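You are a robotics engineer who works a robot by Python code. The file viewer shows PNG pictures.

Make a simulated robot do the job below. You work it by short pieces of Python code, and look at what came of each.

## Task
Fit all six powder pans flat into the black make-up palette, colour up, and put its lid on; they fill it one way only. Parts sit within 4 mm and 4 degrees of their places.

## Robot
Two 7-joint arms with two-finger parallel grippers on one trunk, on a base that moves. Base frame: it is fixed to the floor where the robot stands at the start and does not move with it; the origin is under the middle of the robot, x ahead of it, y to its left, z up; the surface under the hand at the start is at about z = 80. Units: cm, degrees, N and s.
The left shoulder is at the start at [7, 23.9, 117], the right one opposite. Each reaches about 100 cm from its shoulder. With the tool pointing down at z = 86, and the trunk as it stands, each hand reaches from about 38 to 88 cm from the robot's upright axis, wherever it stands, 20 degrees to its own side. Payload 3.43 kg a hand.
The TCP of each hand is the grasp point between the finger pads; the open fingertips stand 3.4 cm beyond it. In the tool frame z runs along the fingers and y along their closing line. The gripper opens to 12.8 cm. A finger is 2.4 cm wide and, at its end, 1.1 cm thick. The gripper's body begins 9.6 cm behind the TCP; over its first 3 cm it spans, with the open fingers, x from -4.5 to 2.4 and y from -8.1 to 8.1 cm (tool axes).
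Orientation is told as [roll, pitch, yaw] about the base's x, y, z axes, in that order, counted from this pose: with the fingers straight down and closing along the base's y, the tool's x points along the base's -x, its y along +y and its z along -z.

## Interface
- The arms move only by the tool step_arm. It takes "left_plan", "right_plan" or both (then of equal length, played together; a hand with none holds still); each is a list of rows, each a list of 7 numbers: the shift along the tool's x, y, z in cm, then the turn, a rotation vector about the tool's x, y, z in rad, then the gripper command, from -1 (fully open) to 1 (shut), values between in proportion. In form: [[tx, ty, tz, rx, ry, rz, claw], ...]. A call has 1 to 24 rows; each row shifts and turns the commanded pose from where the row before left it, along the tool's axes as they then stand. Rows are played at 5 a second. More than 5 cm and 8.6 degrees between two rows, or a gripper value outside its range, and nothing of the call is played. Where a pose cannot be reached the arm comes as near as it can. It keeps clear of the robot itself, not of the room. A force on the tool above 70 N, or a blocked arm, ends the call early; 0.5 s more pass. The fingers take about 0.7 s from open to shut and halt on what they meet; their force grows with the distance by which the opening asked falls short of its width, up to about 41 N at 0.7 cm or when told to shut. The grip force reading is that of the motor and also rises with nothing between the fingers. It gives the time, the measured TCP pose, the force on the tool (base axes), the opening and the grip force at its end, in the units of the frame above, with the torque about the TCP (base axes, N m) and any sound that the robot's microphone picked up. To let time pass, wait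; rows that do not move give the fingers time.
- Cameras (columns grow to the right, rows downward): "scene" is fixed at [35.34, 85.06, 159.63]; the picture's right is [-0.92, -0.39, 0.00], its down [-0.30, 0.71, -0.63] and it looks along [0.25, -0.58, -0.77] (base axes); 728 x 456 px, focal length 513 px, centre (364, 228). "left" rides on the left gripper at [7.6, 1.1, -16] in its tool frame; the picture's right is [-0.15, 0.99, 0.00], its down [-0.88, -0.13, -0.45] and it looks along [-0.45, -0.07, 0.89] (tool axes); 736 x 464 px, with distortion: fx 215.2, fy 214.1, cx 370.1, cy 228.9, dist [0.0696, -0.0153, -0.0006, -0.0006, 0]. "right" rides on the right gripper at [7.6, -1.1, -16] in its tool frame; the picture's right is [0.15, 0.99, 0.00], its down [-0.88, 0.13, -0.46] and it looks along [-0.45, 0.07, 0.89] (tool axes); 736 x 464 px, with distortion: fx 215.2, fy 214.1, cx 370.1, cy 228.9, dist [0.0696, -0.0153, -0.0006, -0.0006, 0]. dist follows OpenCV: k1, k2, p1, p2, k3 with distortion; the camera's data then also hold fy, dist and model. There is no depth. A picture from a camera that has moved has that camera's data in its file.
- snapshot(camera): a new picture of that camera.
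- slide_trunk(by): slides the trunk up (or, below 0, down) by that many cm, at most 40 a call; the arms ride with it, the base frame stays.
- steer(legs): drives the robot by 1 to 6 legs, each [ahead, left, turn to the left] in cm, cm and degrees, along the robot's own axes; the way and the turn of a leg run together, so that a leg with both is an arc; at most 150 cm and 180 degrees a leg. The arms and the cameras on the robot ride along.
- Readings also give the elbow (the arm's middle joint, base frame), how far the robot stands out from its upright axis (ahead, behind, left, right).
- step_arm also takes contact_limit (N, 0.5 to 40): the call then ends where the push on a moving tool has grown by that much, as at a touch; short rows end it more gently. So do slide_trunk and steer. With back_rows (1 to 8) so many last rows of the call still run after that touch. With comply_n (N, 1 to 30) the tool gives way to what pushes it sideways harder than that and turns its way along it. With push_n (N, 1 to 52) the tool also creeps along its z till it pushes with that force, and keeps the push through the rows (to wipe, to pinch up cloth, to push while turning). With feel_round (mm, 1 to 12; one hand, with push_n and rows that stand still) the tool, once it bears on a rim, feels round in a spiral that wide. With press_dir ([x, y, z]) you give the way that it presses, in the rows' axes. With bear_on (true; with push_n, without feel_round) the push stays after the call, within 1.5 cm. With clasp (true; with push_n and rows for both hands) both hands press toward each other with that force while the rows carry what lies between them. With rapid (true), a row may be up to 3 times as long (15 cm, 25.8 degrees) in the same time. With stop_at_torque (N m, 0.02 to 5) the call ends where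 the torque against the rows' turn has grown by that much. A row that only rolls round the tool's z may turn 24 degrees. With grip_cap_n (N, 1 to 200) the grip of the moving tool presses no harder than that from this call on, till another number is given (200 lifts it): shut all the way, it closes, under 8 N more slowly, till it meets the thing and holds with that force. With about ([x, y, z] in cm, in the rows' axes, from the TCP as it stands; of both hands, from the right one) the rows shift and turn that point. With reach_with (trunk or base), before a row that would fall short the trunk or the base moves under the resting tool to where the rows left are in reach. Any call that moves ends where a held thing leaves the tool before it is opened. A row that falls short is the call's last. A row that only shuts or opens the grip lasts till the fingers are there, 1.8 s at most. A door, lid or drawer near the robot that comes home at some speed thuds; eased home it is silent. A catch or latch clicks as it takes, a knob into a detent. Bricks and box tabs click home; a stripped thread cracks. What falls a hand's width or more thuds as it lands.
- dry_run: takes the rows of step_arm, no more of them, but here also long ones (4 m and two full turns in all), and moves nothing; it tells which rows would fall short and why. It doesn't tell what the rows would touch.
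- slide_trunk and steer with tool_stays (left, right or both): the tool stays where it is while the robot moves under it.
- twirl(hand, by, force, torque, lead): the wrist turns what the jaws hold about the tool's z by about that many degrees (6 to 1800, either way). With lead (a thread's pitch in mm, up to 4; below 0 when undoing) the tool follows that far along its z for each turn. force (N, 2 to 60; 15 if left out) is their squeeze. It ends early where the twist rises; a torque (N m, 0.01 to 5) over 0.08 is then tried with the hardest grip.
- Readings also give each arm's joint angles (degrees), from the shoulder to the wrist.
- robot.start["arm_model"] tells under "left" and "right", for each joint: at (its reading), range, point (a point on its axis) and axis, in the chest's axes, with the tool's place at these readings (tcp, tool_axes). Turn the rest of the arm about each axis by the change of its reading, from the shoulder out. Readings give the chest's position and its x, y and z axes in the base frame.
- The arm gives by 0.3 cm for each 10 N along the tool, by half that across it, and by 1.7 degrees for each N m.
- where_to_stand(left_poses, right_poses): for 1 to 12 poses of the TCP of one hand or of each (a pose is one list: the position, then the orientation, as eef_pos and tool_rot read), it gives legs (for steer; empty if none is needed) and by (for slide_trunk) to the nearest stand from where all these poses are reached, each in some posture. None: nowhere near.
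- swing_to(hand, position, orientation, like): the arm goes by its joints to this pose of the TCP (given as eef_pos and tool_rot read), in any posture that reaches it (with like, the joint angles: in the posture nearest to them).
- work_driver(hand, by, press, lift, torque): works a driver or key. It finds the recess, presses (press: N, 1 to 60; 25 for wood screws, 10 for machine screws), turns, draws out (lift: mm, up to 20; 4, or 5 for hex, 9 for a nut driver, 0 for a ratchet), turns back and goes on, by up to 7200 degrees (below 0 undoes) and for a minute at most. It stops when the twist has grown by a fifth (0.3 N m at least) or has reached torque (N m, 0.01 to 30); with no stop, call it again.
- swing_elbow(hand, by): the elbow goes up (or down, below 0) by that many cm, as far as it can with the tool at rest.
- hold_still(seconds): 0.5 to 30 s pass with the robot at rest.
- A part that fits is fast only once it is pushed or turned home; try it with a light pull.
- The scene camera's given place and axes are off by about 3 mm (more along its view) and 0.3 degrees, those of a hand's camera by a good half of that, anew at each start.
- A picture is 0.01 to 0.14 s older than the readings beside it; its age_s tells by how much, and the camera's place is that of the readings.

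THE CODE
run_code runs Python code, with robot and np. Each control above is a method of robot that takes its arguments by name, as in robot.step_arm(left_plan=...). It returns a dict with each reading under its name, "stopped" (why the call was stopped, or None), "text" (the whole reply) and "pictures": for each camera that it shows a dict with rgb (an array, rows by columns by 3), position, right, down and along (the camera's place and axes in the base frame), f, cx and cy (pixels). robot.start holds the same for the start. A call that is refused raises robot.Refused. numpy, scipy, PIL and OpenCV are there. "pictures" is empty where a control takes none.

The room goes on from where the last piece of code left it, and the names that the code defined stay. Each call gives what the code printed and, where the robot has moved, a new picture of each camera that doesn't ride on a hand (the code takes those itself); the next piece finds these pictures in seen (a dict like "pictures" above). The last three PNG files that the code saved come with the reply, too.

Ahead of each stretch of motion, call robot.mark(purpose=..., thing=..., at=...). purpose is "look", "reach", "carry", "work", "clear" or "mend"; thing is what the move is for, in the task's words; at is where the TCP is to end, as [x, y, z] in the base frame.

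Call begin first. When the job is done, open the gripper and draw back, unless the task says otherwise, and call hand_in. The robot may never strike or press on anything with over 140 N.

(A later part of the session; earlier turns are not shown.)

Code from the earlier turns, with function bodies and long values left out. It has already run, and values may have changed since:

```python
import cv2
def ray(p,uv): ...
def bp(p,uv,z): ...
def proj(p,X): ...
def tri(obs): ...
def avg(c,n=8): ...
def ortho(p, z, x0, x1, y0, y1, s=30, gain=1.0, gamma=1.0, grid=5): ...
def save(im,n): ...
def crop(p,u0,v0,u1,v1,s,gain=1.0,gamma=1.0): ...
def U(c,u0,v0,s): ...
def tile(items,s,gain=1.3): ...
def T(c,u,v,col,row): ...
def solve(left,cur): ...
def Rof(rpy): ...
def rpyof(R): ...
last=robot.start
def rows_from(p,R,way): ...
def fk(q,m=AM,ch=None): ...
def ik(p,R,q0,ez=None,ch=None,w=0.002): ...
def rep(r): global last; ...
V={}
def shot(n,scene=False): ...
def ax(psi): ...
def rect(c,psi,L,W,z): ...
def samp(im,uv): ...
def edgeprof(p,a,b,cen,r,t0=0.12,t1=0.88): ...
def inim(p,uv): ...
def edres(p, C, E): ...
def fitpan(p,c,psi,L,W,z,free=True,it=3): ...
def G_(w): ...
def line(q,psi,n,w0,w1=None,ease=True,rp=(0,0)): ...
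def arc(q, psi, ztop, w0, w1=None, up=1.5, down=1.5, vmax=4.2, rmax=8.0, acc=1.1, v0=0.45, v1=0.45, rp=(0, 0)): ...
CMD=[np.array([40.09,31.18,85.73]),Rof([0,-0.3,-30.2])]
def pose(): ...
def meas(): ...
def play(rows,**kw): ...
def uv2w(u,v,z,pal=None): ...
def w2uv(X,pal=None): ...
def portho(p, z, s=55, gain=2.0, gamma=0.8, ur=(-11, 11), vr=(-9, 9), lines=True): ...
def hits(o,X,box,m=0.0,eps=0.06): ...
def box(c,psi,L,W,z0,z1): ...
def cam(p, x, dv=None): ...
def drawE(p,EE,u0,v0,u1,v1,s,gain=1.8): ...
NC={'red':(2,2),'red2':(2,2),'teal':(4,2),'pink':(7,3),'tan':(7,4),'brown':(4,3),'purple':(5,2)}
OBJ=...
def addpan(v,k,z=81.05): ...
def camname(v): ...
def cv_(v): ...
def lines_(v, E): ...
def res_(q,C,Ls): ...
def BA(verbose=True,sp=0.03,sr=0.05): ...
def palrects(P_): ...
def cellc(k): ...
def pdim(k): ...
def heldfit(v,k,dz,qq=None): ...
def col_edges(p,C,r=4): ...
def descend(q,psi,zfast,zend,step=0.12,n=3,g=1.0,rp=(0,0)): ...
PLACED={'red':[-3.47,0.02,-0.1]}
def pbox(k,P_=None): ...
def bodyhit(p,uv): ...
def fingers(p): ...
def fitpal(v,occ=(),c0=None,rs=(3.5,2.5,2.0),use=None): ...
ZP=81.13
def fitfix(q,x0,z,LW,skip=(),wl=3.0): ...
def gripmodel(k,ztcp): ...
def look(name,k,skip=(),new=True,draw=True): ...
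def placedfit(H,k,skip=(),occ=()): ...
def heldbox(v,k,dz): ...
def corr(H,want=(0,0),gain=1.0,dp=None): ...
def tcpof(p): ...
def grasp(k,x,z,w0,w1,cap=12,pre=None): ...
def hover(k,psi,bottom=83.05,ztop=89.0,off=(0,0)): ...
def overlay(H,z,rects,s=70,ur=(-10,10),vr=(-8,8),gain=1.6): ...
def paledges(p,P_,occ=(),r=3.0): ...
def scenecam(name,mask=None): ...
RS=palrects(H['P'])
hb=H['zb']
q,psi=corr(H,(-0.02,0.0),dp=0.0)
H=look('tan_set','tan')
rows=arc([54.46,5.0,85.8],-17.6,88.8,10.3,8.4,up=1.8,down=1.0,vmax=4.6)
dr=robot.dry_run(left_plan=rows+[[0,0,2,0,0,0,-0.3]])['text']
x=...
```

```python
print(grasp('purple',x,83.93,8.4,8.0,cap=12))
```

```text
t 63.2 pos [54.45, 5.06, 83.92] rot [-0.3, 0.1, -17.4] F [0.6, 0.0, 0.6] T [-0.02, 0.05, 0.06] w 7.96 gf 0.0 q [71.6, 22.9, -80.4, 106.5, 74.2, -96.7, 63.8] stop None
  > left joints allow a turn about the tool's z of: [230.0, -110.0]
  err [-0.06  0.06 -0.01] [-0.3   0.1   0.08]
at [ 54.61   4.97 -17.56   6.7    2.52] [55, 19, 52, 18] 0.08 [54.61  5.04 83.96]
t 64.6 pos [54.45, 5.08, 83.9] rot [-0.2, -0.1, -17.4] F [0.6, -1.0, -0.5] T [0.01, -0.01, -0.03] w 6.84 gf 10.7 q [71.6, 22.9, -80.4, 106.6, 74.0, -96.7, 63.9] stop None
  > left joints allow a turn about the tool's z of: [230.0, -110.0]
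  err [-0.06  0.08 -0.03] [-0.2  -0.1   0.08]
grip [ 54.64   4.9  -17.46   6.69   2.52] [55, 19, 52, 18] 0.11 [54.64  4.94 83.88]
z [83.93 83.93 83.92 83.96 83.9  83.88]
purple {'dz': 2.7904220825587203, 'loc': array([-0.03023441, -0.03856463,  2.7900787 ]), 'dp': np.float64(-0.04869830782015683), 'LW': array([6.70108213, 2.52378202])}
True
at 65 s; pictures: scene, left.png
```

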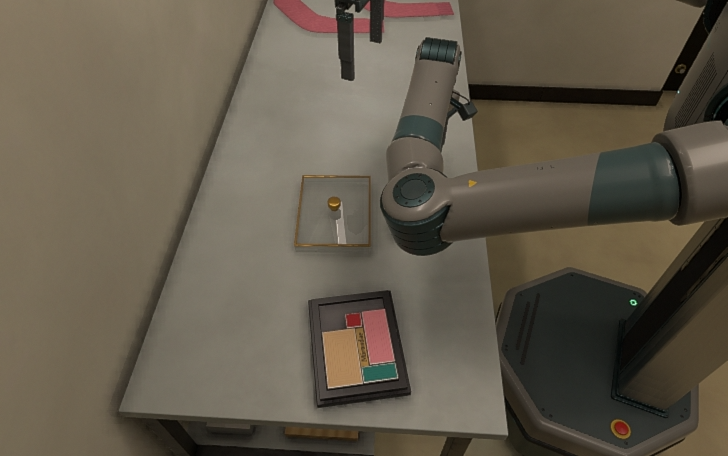

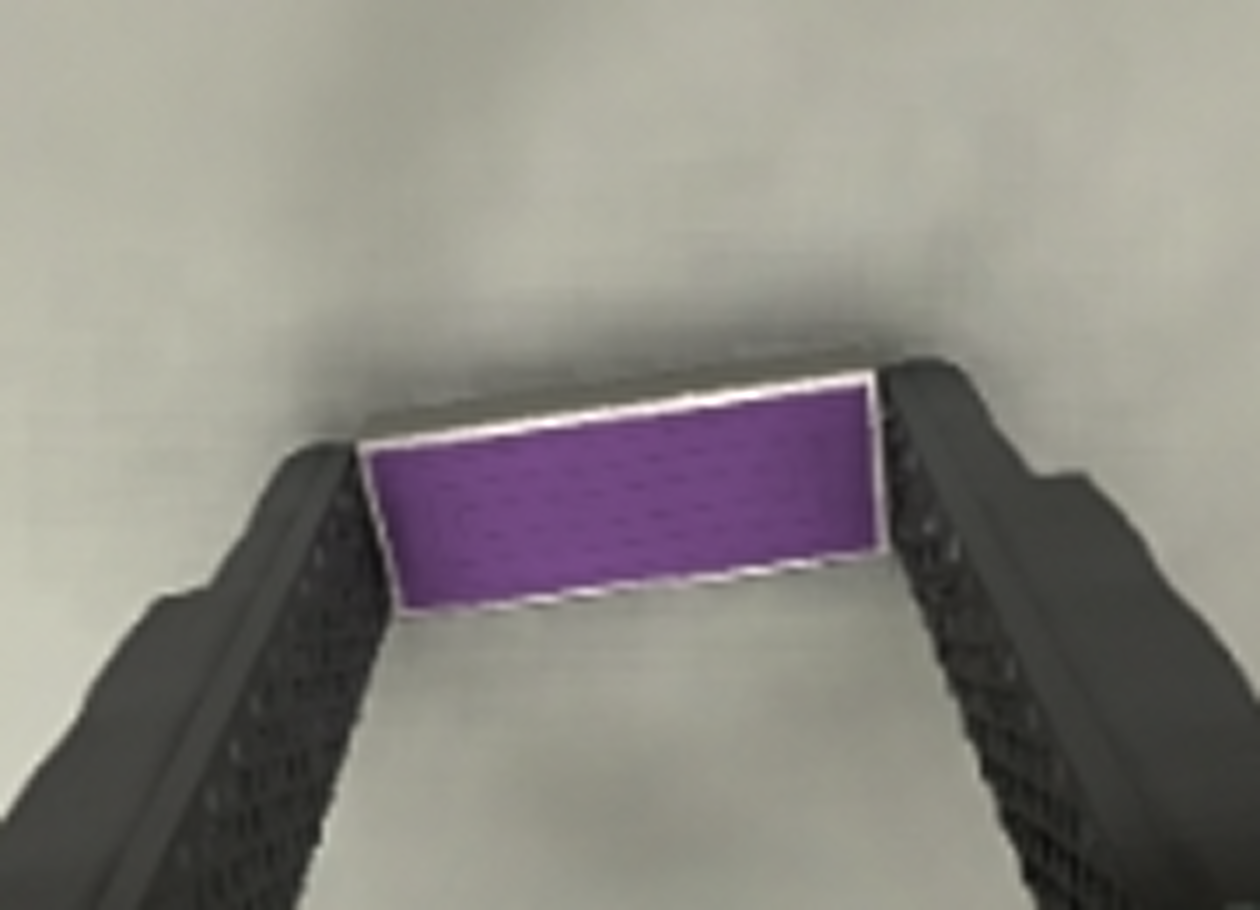

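```python
rows,ok=hover('purple',-59.2,bottom=82.62,off=(-0.45,0.0))
if ok:
    play(rows);H=look('purple_hov','purple');print(last['left_elbow'],CMD[0],tcpof(V['purple_hov'])[0])
    for k in ['red','pink','teal','tan']: PLACED[k]=placedfit(H,k)
    RS=palrects(H['P']);x=H['x'];hb=H['zb']
    save(overlay(H,82.69,[(RS['rt'],(0,255,255)),(RS['gt'],(0,0,255)),(rect(x[:2],x[2],6.88,2.68,hb+1.0),(255,0,0)),(rect(x[:2],x[2],6.88,2.68,hb),(255,255,0))]),'o1.png')
```

```text
14 every row is in reach
t 68.5 pos [53.28, 42.68, 86.48] rot [0.2, 0.2, -59.0] F [0.0, 0.0, -0.8] T [0.03, 0.01, -0.01] w 6.84 gf 11.6 q [70.6, 67.5, -75.5, 110.3, 81.4, -89.3, -17.1] stop None
  > left joints allow a turn about the tool's z of: [150.0, -190.0]
  err [ 0.08  0.06 -0.03] [0.2  0.2  0.15]
purple_hov pal [51.5  49.57 30.85 -0.05  0.02 -0.02] {'rm': [(2, 23, -0.03), (3, 1, -0.25)], 'bt': [(0, 67, -0.01), (2, 75, 0.01), (3, 3, 0.07)]}
held purple [ 53.21  42.7  -59.28   6.66   2.53] [55, 19, 52, 18] 0.12 | off [-0.478  0.048] dpsi -0.13 | from grip: off [-0.48   0.038] dpsi 0.15 | bottom 82.50
[25.42, 62.64, 111.44] [53.20251683 42.62302481 86.5100787 ] [53.217802   42.71590009 86.43606611]
placed red off [-0.017  0.044] dpsi -0.11 [2.4  2.41] [20, 21, 20, 20] 0.08
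placed pink off [-0.15  -0.004] dpsi -0.28 [9.44 3.83] [98, 40, 99, 31] 0.07
placed teal off [-0.086 -0.007] dpsi -0.17 [2.41 5.23] [37, 36, 37, 56] 0.05
placed tan off [ 0.018 -0.027] dpsi -0.04 [9.48 5.24] [121, 0, 124, 48] 0.08
at 69 s; pictures: scene, o0.png, o1.png
```

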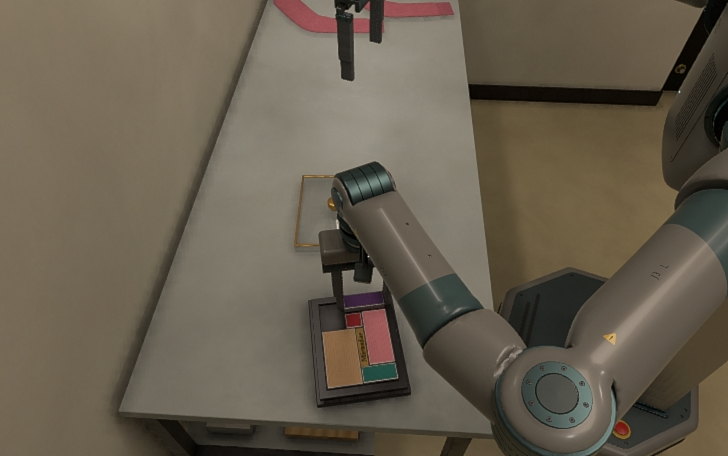

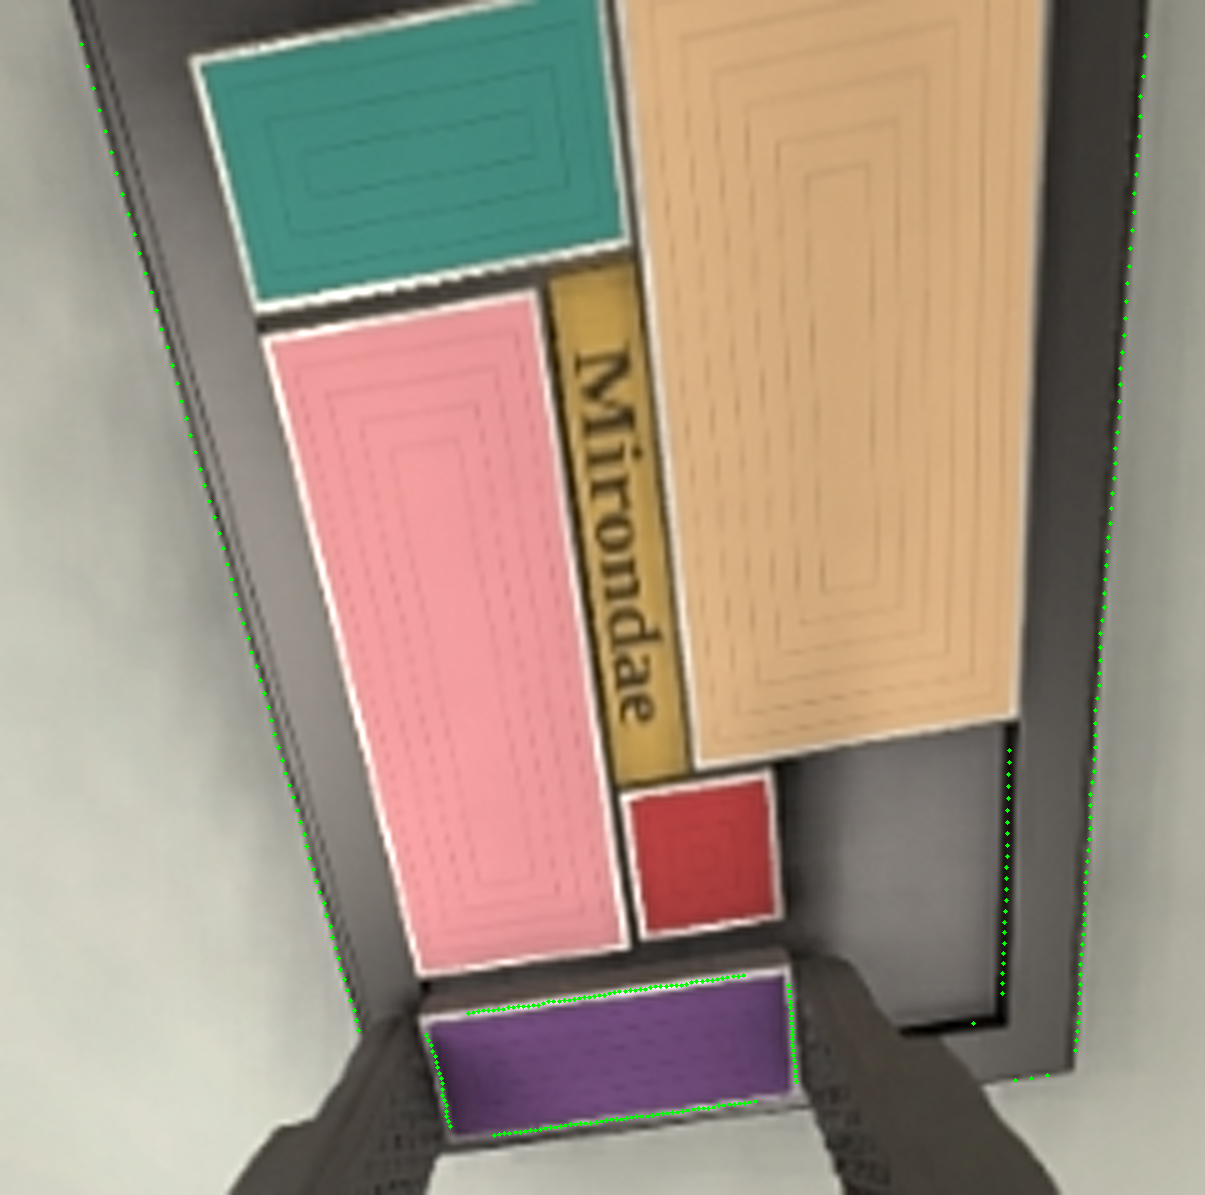

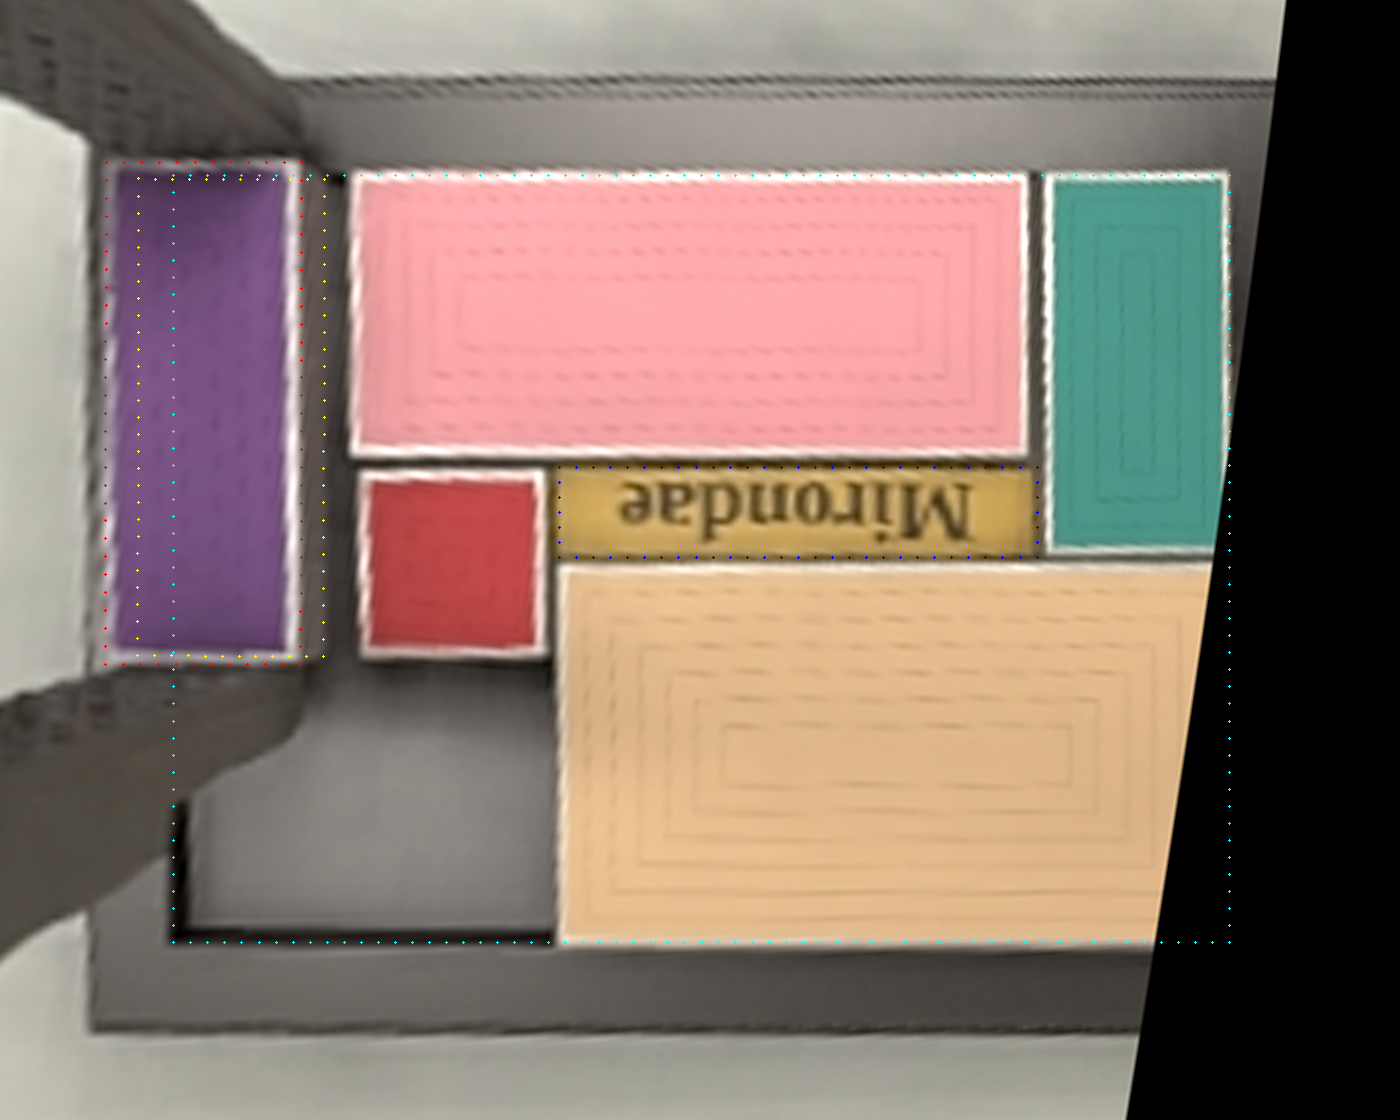

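```python
q,psi=corr(H,(0.02,0.04),dp=0.0);p0,R_=pose();Q=Rof([0,0,psi])
way=[(p0+(q-p0)*f-[0,0,dz],Q,1.0) for f,dz in [(0.4,0.02),(0.8,0.04),(1,0.06),(1,0.12)]]
way+=[(np.array([q[0],q[1],z]),Q,1.0) for z in np.arange(p0[2]-0.26,85.3,-0.14)]
play(rows_from(p0,R_,way),contact_limit=2.5)
H=look('purple_set','purple');print(CMD[0],tcpof(V['purple_set'])[0])
for k in ['red','pink','teal','tan']: PLACED[k]=placedfit(H,k)
```

```text
t 71.2 pos [52.93, 43.06, 85.7] rot [0.0, 0.2, -59.1] F [0.7, -0.9, 1.2] T [-0.06, 0.02, 0.0] w 6.84 gf 10.5 q [69.7, 68.0, -75.6, 110.1, 81.1, -88.4, -17.7] stop stopped in row 11 (left hand): the force on the tool changed by as much as was asked; the commanded pose now lies on the row's line, as far along as the tool got
  > left joints allow a turn about the tool's z of: [150.0, -190.0]
  > stopped in row 11 (left hand): the force on the tool changed by as much as was asked; the commanded pose now lies on the row's line, as far along as the tool got
  err [-0.01  0.01  0.  ] [0.   0.2  0.05]
purple_set pal [51.47 49.39 30.84 -0.14  0.04  0.  ] {'rm': [(2, 23, -0.07)], 'bt': [(0, 66, -0.01), (2, 77, 0.03), (3, 25, -0.0)]}
held purple [ 52.93  42.91 -59.06   6.68   2.53] [55, 19, 52, 18] 0.11 | off [-0.011  0.027] dpsi 0.10 | from grip: off [-0.009  0.023] dpsi 0.16 | bottom 81.79
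[52.93993622 43.04674543 85.7       ] [52.94384522 42.94584185 85.81610148]
placed red off [-0.011  0.045] dpsi -0.37 [2.4 2.4] [20, 21, 20, 20] 0.06
placed pink off [-0.028 -0.005] dpsi -0.06 [9.45 3.84] [100, 41, 101, 31] 0.07
placed teal off [-0.072 -0.006] dpsi 0.02 [2.41 5.23] [38, 61, 39, 57] 0.05
placed tan off [ 0.036 -0.027] dpsi -0.03 [9.47 5.24] [123, 0, 129, 49] 0.08
at 71 s; pictures: scene, o0.png
```

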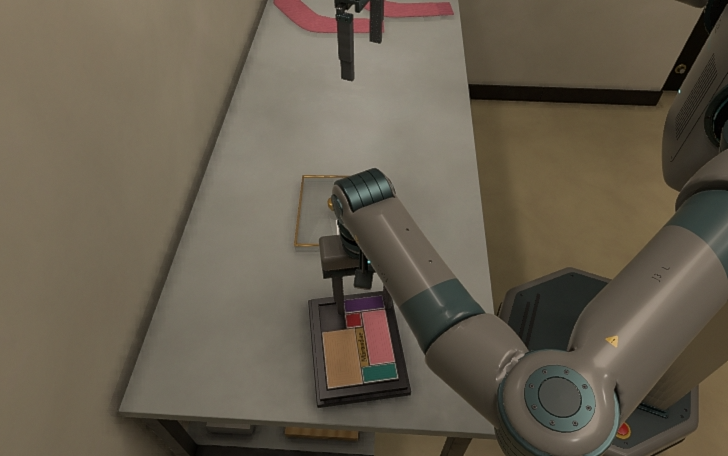

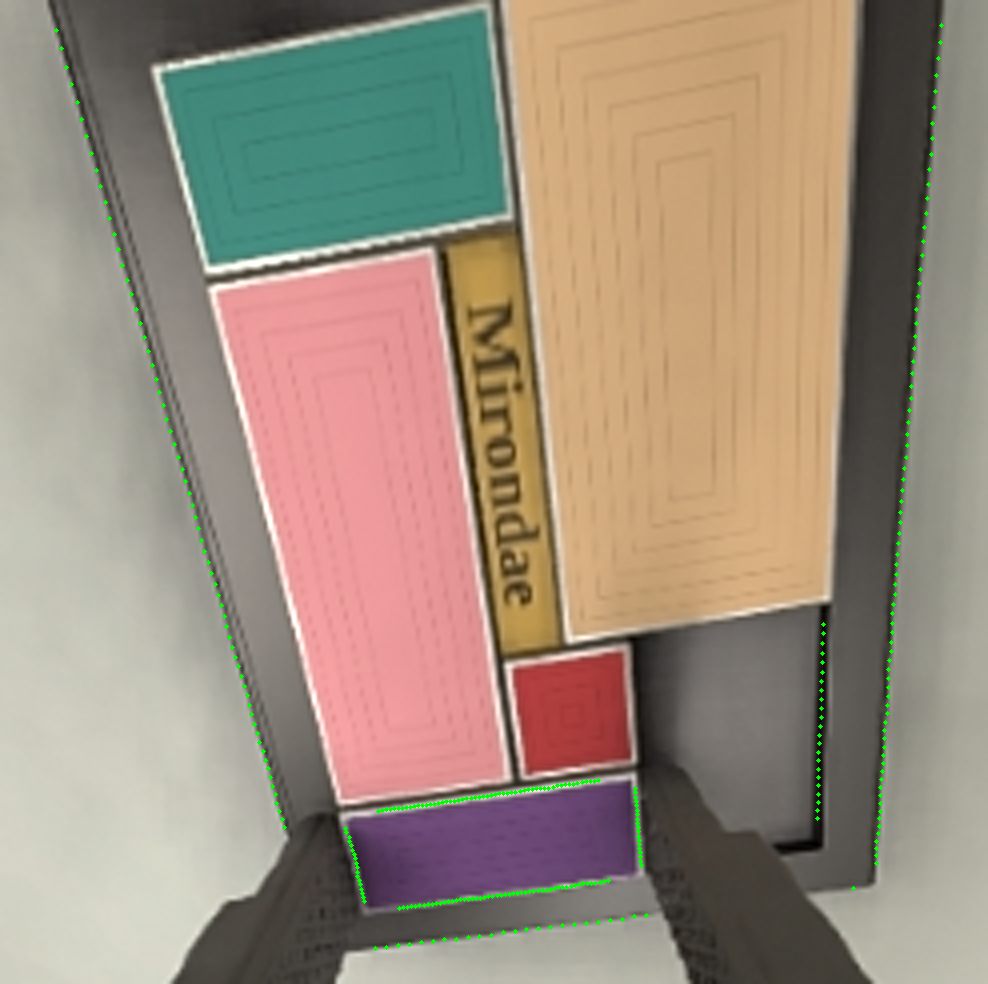

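```python
PLACED['purple']=[*H['uv'],H['dp']]
NC['brown']=(3,4)
rows=arc([53.4,22.75,85.8],-52.0,88.6,7.5,5.7,up=1.8,down=1.0);dr=robot.dry_run(left_plan=rows+[[0,0,2,0,0,0,0.1]])['text'];print(len(rows),dr)
if 'every row' in dr:
    robot.mark(purpose='clear',thing='purple powder pan',at=[52.9,43.05,85.7])
    play([[0,0,0,0,0,0,G_(7.5)]])
    robot.mark(purpose='reach',thing='brown powder pan',at=[53.4,22.75,84.1])
    play(rows)
    p=shot('brown_pre');qq=cv_('brown_pre')
    x,E,e=fitpan(qq,OBJ['brown'][:2],-52,*pdim('brown'),ZP);print(x.round(2),[len(i) for i in E],e,last['left_elbow'],tcpof(p)[0])
    save(drawE(p,[E],0,0,736,464,2,gain=1.3),'left.png')
```

```text
9 every row is in reach
t 72.6 pos [52.88, 43.07, 85.72] rot [0.0, 0.2, -59.1] F [0.4, -0.4, -0.7] T [-0.02, -0.01, 0.02] w 7.49 gf 0.0 q [69.6, 68.1, -75.6, 110.1, 81.2, -88.4, -17.8] stop None
  > left joints allow a turn about the tool's z of: [150.0, -190.0]
  err [-0.06  0.02  0.02] [0.   0.2  0.05]
t 75.0 pos [53.43, 22.81, 85.85] rot [-0.2, 0.1, -51.9] F [0.3, -0.3, -0.2] T [0.01, 0.01, 0.02] w 5.66 gf 0.0 q [71.5, 46.2, -77.1, 116.5, 78.2, -95.1, 16.4] stop None
  > left joints allow a turn about the tool's z of: [190.0, -160.0]
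  err [0.03 0.06 0.05] [-0.2  0.1  0.1]
[ 53.22  22.71 -52.02   3.79   5.21] [29, 36, 26, 36] 0.09320292313010872 [38.14, 52.52, 107.49] [53.24242749 22.78773856 85.92952728]
at 75 s; pictures: scene, left.png
```

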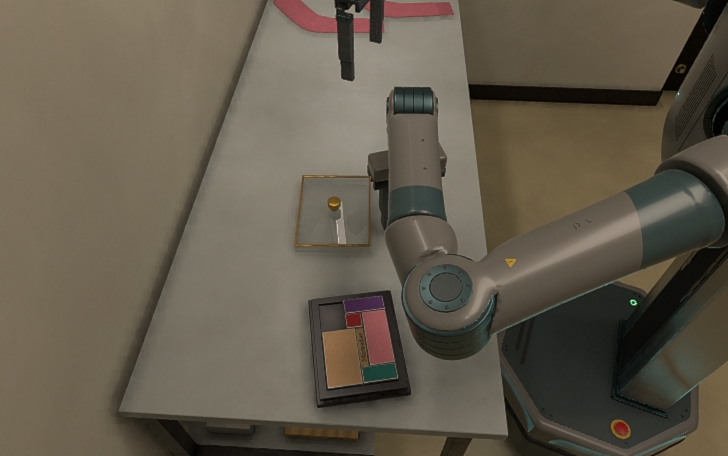

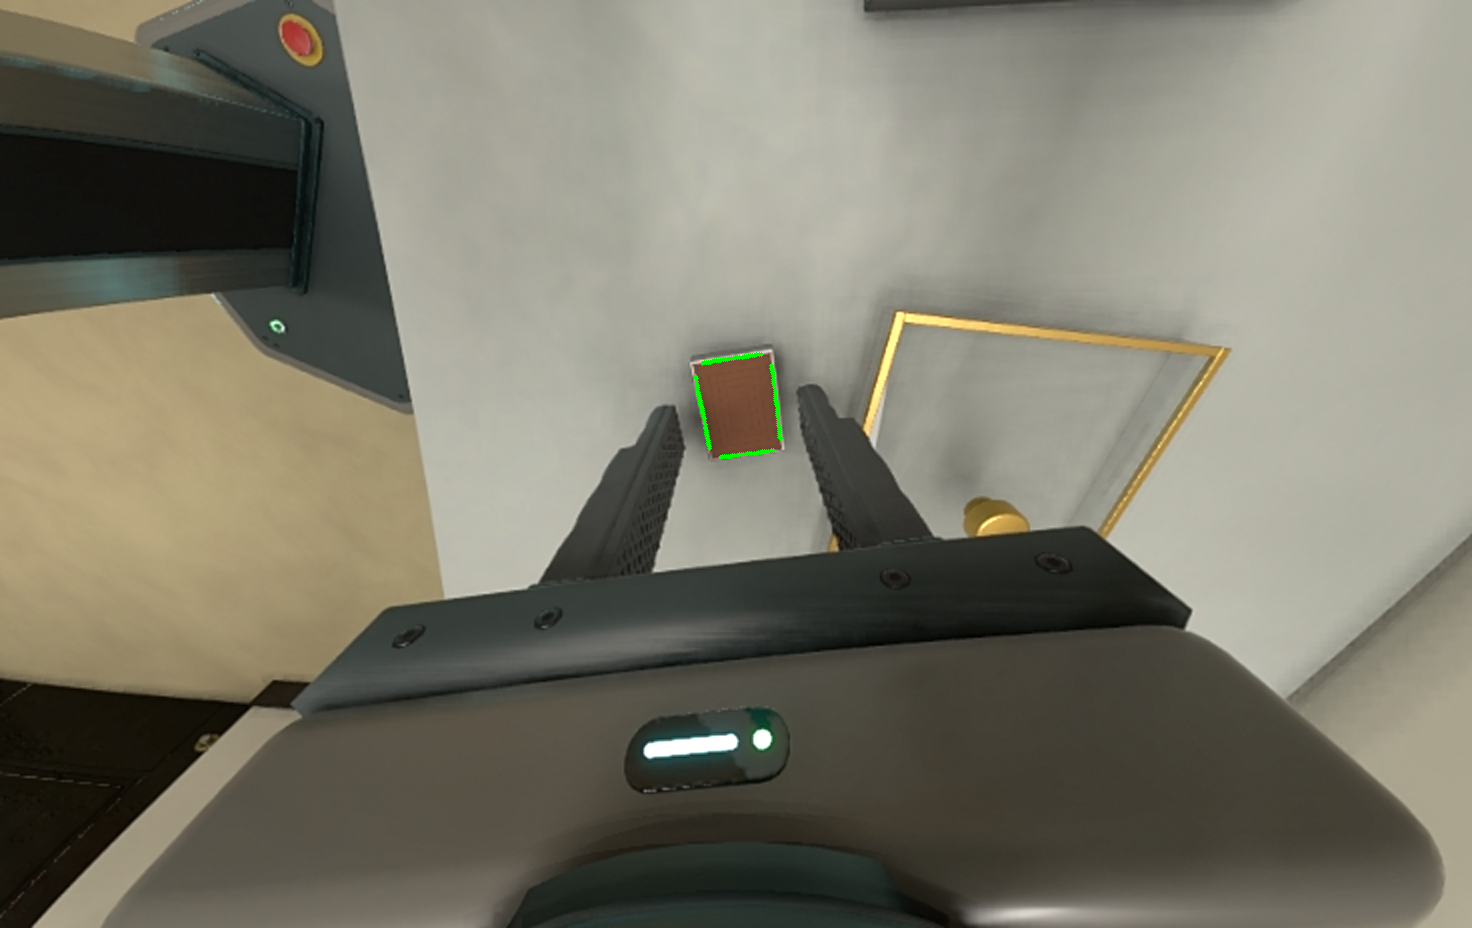

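```python
xb=x.copy()
q=cv_('purple_pre');y,E,e=fitpan(q,[53.3,22.75],38,5.2,3.8,ZP);print(y.round(2))
u0,v0,s=505,38,10
im=crop(q,u0,v0,u0+120,v0+115,s,gain=1.3)
for z,col in [(80.03,(255,255,0)),(81.03,(255,0,0))]:
    C=rect(y[:2],y[2],5.48,4.08,z)
    for i in range(4):
        for uv in proj(q,C[i]+(C[(i+1)%4]-C[i])*np.linspace(0,1,12)[:,None]): cv2.circle(im,(int((uv[0]-u0+.5)*s),int((uv[1]-v0+.5)*s)),2,col,-1)
save(im,'o0.png')
q=cv_('red_at3');y=OBJ['pink'];u0,v0,s=675,255,18
im=crop(q,u0,v0,736,v0+65,s,gain=1.3);save(im,'o1.png')
```

```text
[53.32 22.65 38.15  5.19  3.79]
at 75 s; pictures: o0.png, o1.png
```

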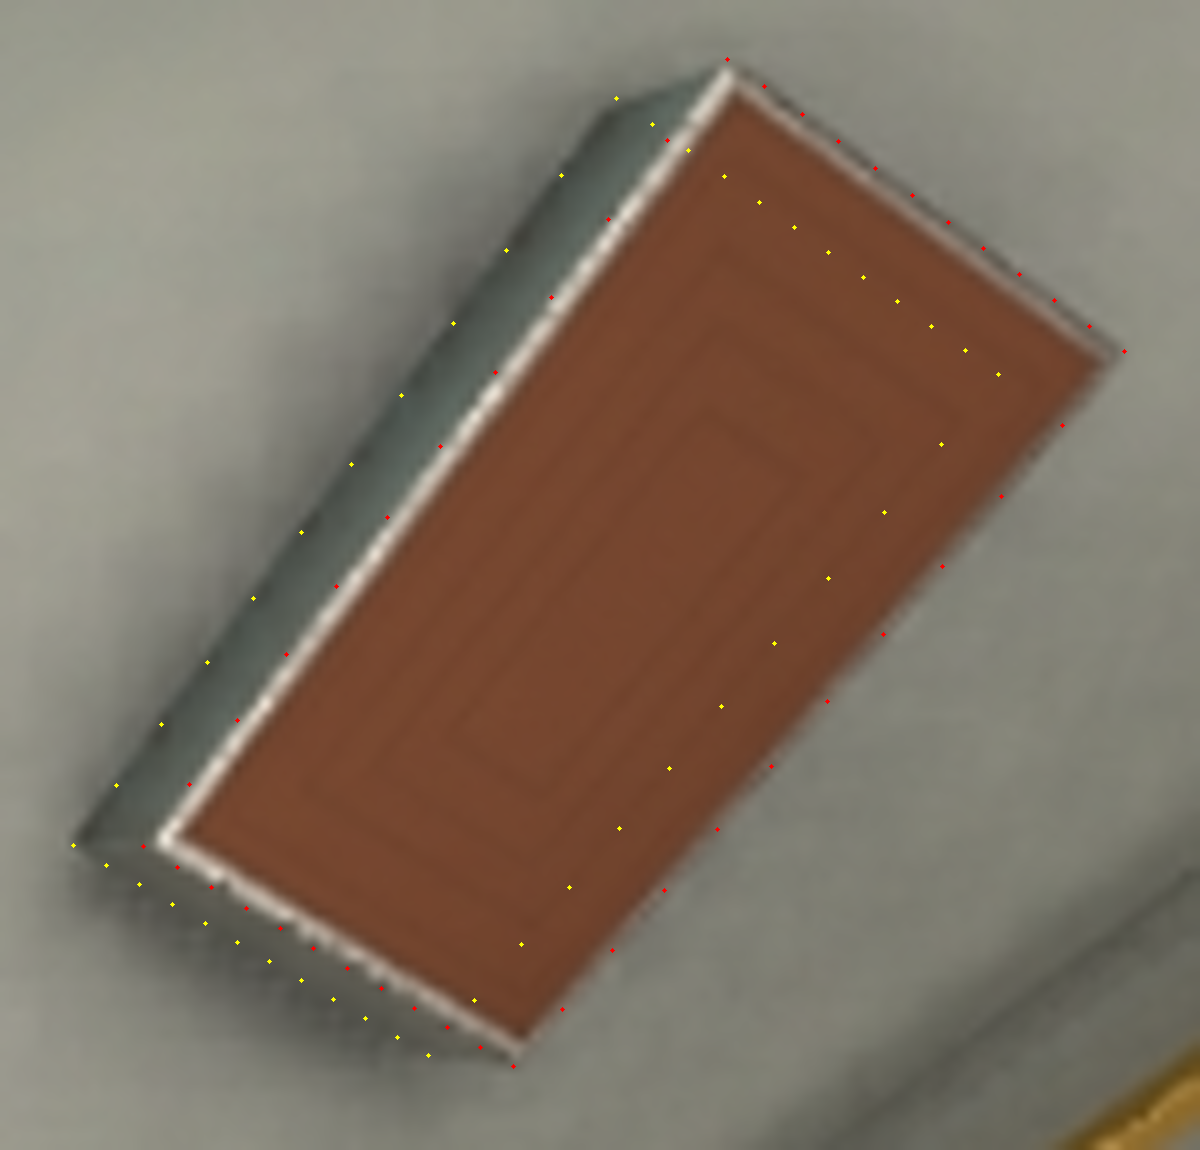

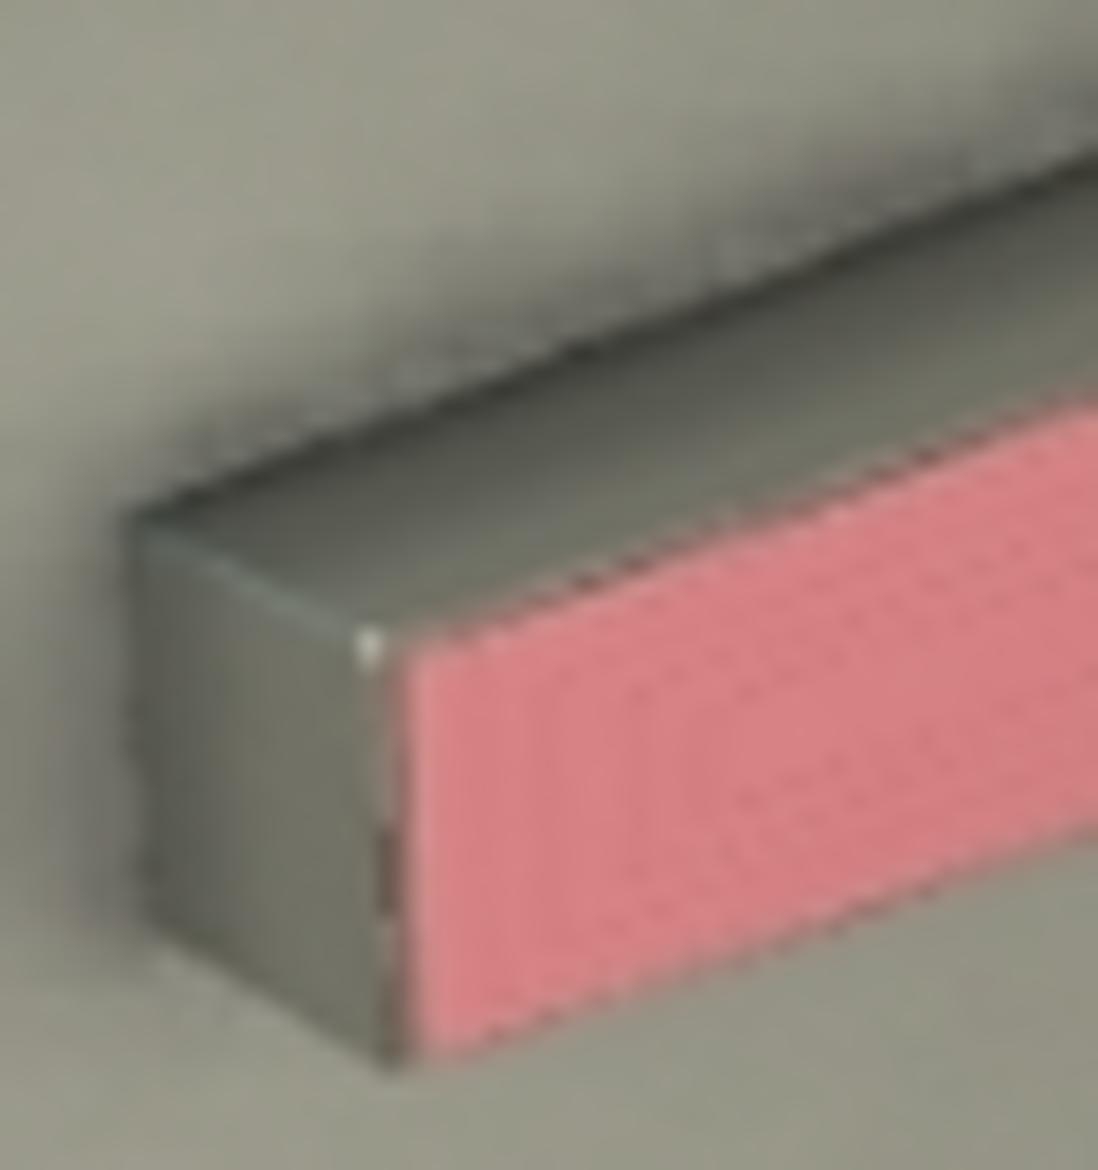

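```python
print(grasp('brown',xb,84.15,5.7,5.2,cap=11))
```

```text
t 77.0 pos [53.38, 22.84, 84.47] rot [-0.1, 0.1, -52.0] F [-0.2, -0.1, -0.6] T [0.02, 0.0, 0.0] w 5.37 gf 0.1 q [70.1, 46.1, -77.7, 116.0, 76.5, -93.9, 15.9] stop None
  > left joints allow a turn about the tool's z of: [190.0, -160.0]
  err [0.01 0.13 0.32] [-0.1   0.1   0.02]
at [ 53.31  22.77 -52.23   3.77   5.19] [31, 38, 28, 38] 0.09 [53.33 22.85 84.24]
t 78.3 pos [53.39, 22.8, 84.45] rot [-0.3, 0.0, -52.0] F [0.3, -0.2, 0.9] T [-0.02, -0.01, -0.01] w 4.07 gf 8.3 q [70.0, 46.1, -77.6, 115.9, 76.7, -93.9, 15.8] stop None
  > left joints allow a turn about the tool's z of: [190.0, -160.0]
  err [0.02 0.09 0.3 ] [-0.3   0.    0.02]
grip [ 53.35  22.52 -52.21   3.76   5.19] [31, 38, 28, 38] 0.1 [53.37 22.62 84.23]
z [84.15 84.15 84.47 84.24 84.45 84.23]
brown {'dz': 3.151791890477469, 'loc': array([-0.08611625, -0.06212726,  3.15221985]), 'dp': np.float64(-0.20746699555332526), 'LW': array([3.76883947, 5.20560409])}
True
at 78 s; pictures: scene, left.png
```

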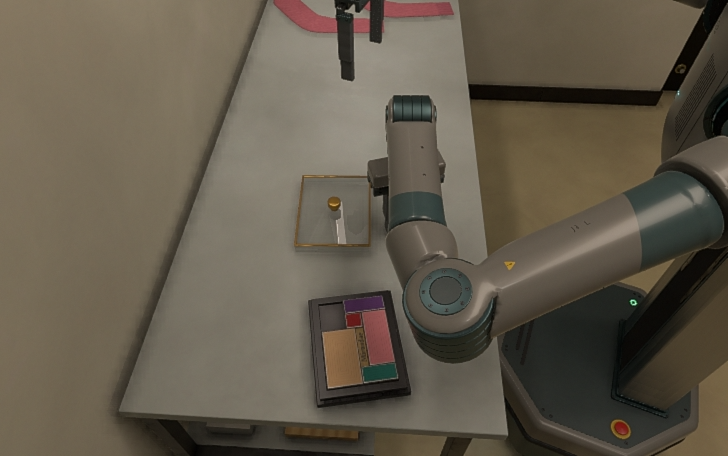

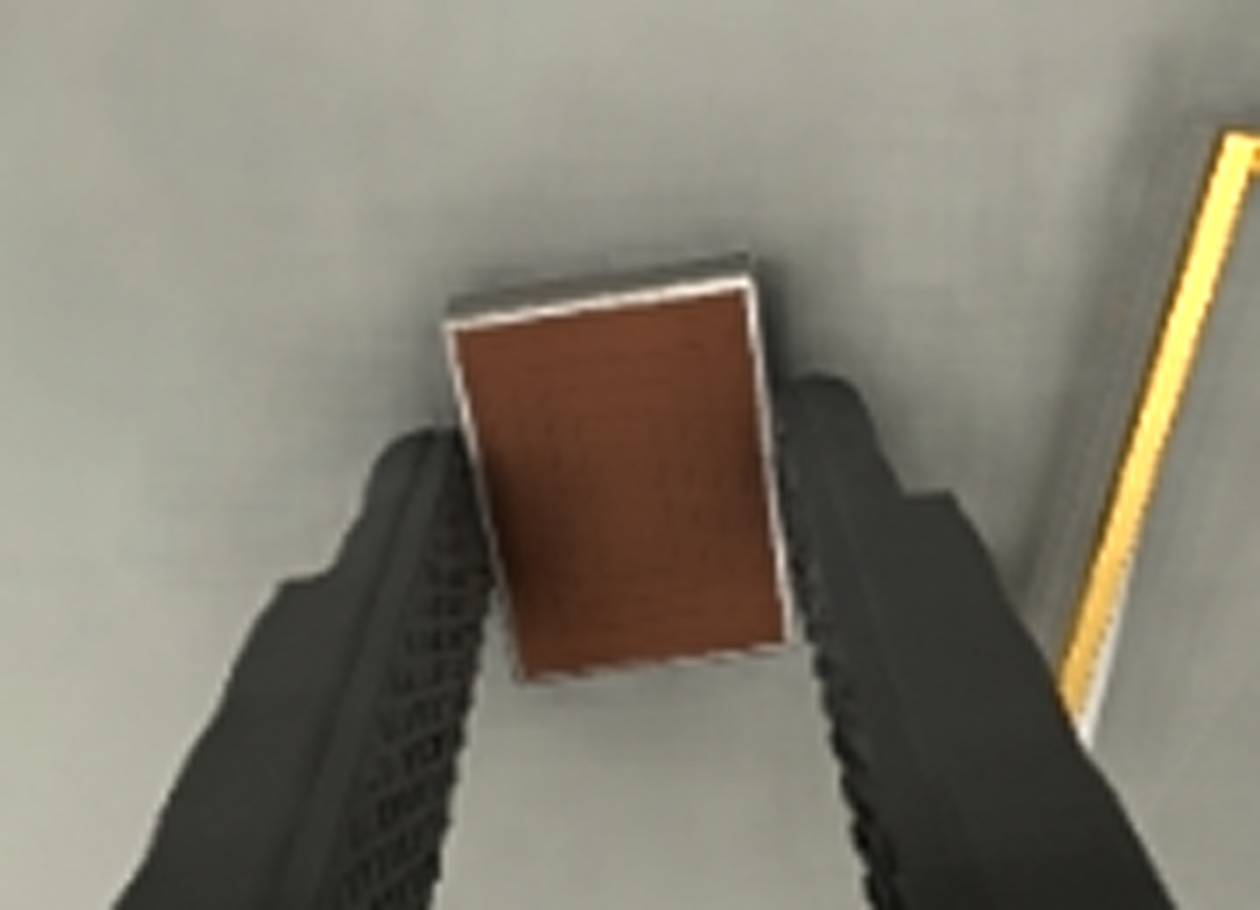

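```python
for qq_ in [[71.5,46.2,-77.1,116.5,78.2,-95.1,16.4],[70.1,46.1,-77.7,116.0,76.5,-93.9,15.9],[70.0,46.1,-77.6,115.9,76.7,-93.9,15.8],[73.2,22.8,-79.5,107.3,76.0,-98.0,64.6],[71.6,22.9,-80.4,106.5,74.2,-96.7,63.8],[71.6,22.9,-80.4,106.6,74.0,-96.7,63.9],[50.6,63.8,-62.2,137.4,72.4,-96.3,37.4],[46.3,74.4,-60.5,140.5,72.9,-90.0,37.9]]: print(fk(qq_)[0].round(2))
def gold_edges(p,C,r=7):
    out=[]
    for i in range(4):
        a,b=C[i],C[(i+1)%4];uv,N,s,pr=edgeprof(p,a,b,C.mean(0),r,0.05,0.95);X=a+(b-a)*np.linspace(.05,.95,len(uv))[:,None]
        f=pr[...,0]-pr[...,2];bad=np.array([not(inim(p,q+N[k]*r*.7) and inim(p,q-N[k]*r*.7)) for k,q in enumerate(uv)])|bodyhit(p,uv+N*r*.6)|bodyhit(p,uv-N*r*.6)
        for B in fingers(p): bad|=hits(p['position'],X,B,m=0.6,eps=-0.3)
        pts=[];k=0
        while k<len(uv)-2:
            if bad[k:k+3].any(): k+=1;continue
            sl=slice(k,k+3);k+=3;ff=f[sl].mean(0);j=np.argmax(ff);lo_=min(ff[:3].mean(),ff[-3:].mean())
            if ff[j]-lo_<30: continue
            th=lo_+0.4*(ff[j]-lo_);w=np.where(ff>th)[0];ja,jb=w[0]-1,w[-1]+1
            if ja<0 or jb>=len(s): continue
            sj=(s[ja]+0.2*(th-ff[ja])/(ff[ja+1]-ff[ja])+s[jb]-0.2*(th-ff[jb])/(ff[jb-1]-ff[jb]))/2
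            pts.append(uv[sl].mean(0)+N[sl].mean(0)*sj)
        out.append(np.array(pts).reshape(-1,2))
    return out
LID=dict(c=np.array([67.1,24.4]),psi=21.5,L=18.3,W=14.1,z=82.1)
def lrect(Ld): return rect(Ld['c'],Ld['psi'],Ld['L'],Ld['W'],Ld['z'])
LV=['s1','r0','l0','tan_pre','tan_at','purple_pre','purple_at','purple_grip','brown_pre','brown_at','brown_grip']
EG={}
for v in LV:
    EG[v]=gold_edges(cv_(v),lrect(LID),r=10 if v not in('s1','r0','l0') else 5);print(v,[len(e) for e in EG[v]],[round(float(a.mean()),1) for a in res_(cv_(v),lrect(LID),lines_(v,EG[v]))])
save(drawE(V['brown_grip'],[EG['brown_grip']],380,100,736,320,4,gain=1.2),'o0.png')
save(drawE(V['purple_grip'],[EG['purple_grip']],450,40,736,330,4,gain=1.2),'o1.png')
```

```text
[52.97 22.72 86.27]
[53.02 22.7  84.73]
[52.97 22.68 84.7 ]
[54.06  4.94 86.19]
[54.12  5.01 84.19]
[54.15  5.   84.21]
[39.95 31.14 83.67]
[36.55 35.89 83.84]
s1 [0, 22, 14, 10] [-0.2, 0.0, 0.4]
r0 [37, 25, 27, 22] [0.0, 0.1, 0.1, -0.0]
l0 [0, 12, 0, 0] [0.0]
tan_pre [1, 16, 85, 1] [110.7, -0.6, -0.1, 66.6]
tan_at [0, 10, 89, 1] [-1.8, 0.2, 64.9]
purple_pre [72, 21, 46, 0] [-0.2, 0.6, 0.2]
purple_at [81, 0, 44, 0] [0.1, 0.1]
purple_grip [85, 0, 44, 0] [0.1, -0.0]
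brown_pre [9, 47, 22, 0] [-1.3, -0.1, 0.4]
brown_at [10, 51, 23, 0] [-0.8, 0.0, 0.5]
brown_grip [13, 52, 24, 0] [-0.9, 0.6, 0.5]
at 78 s; pictures: o0.png, o1.png
```

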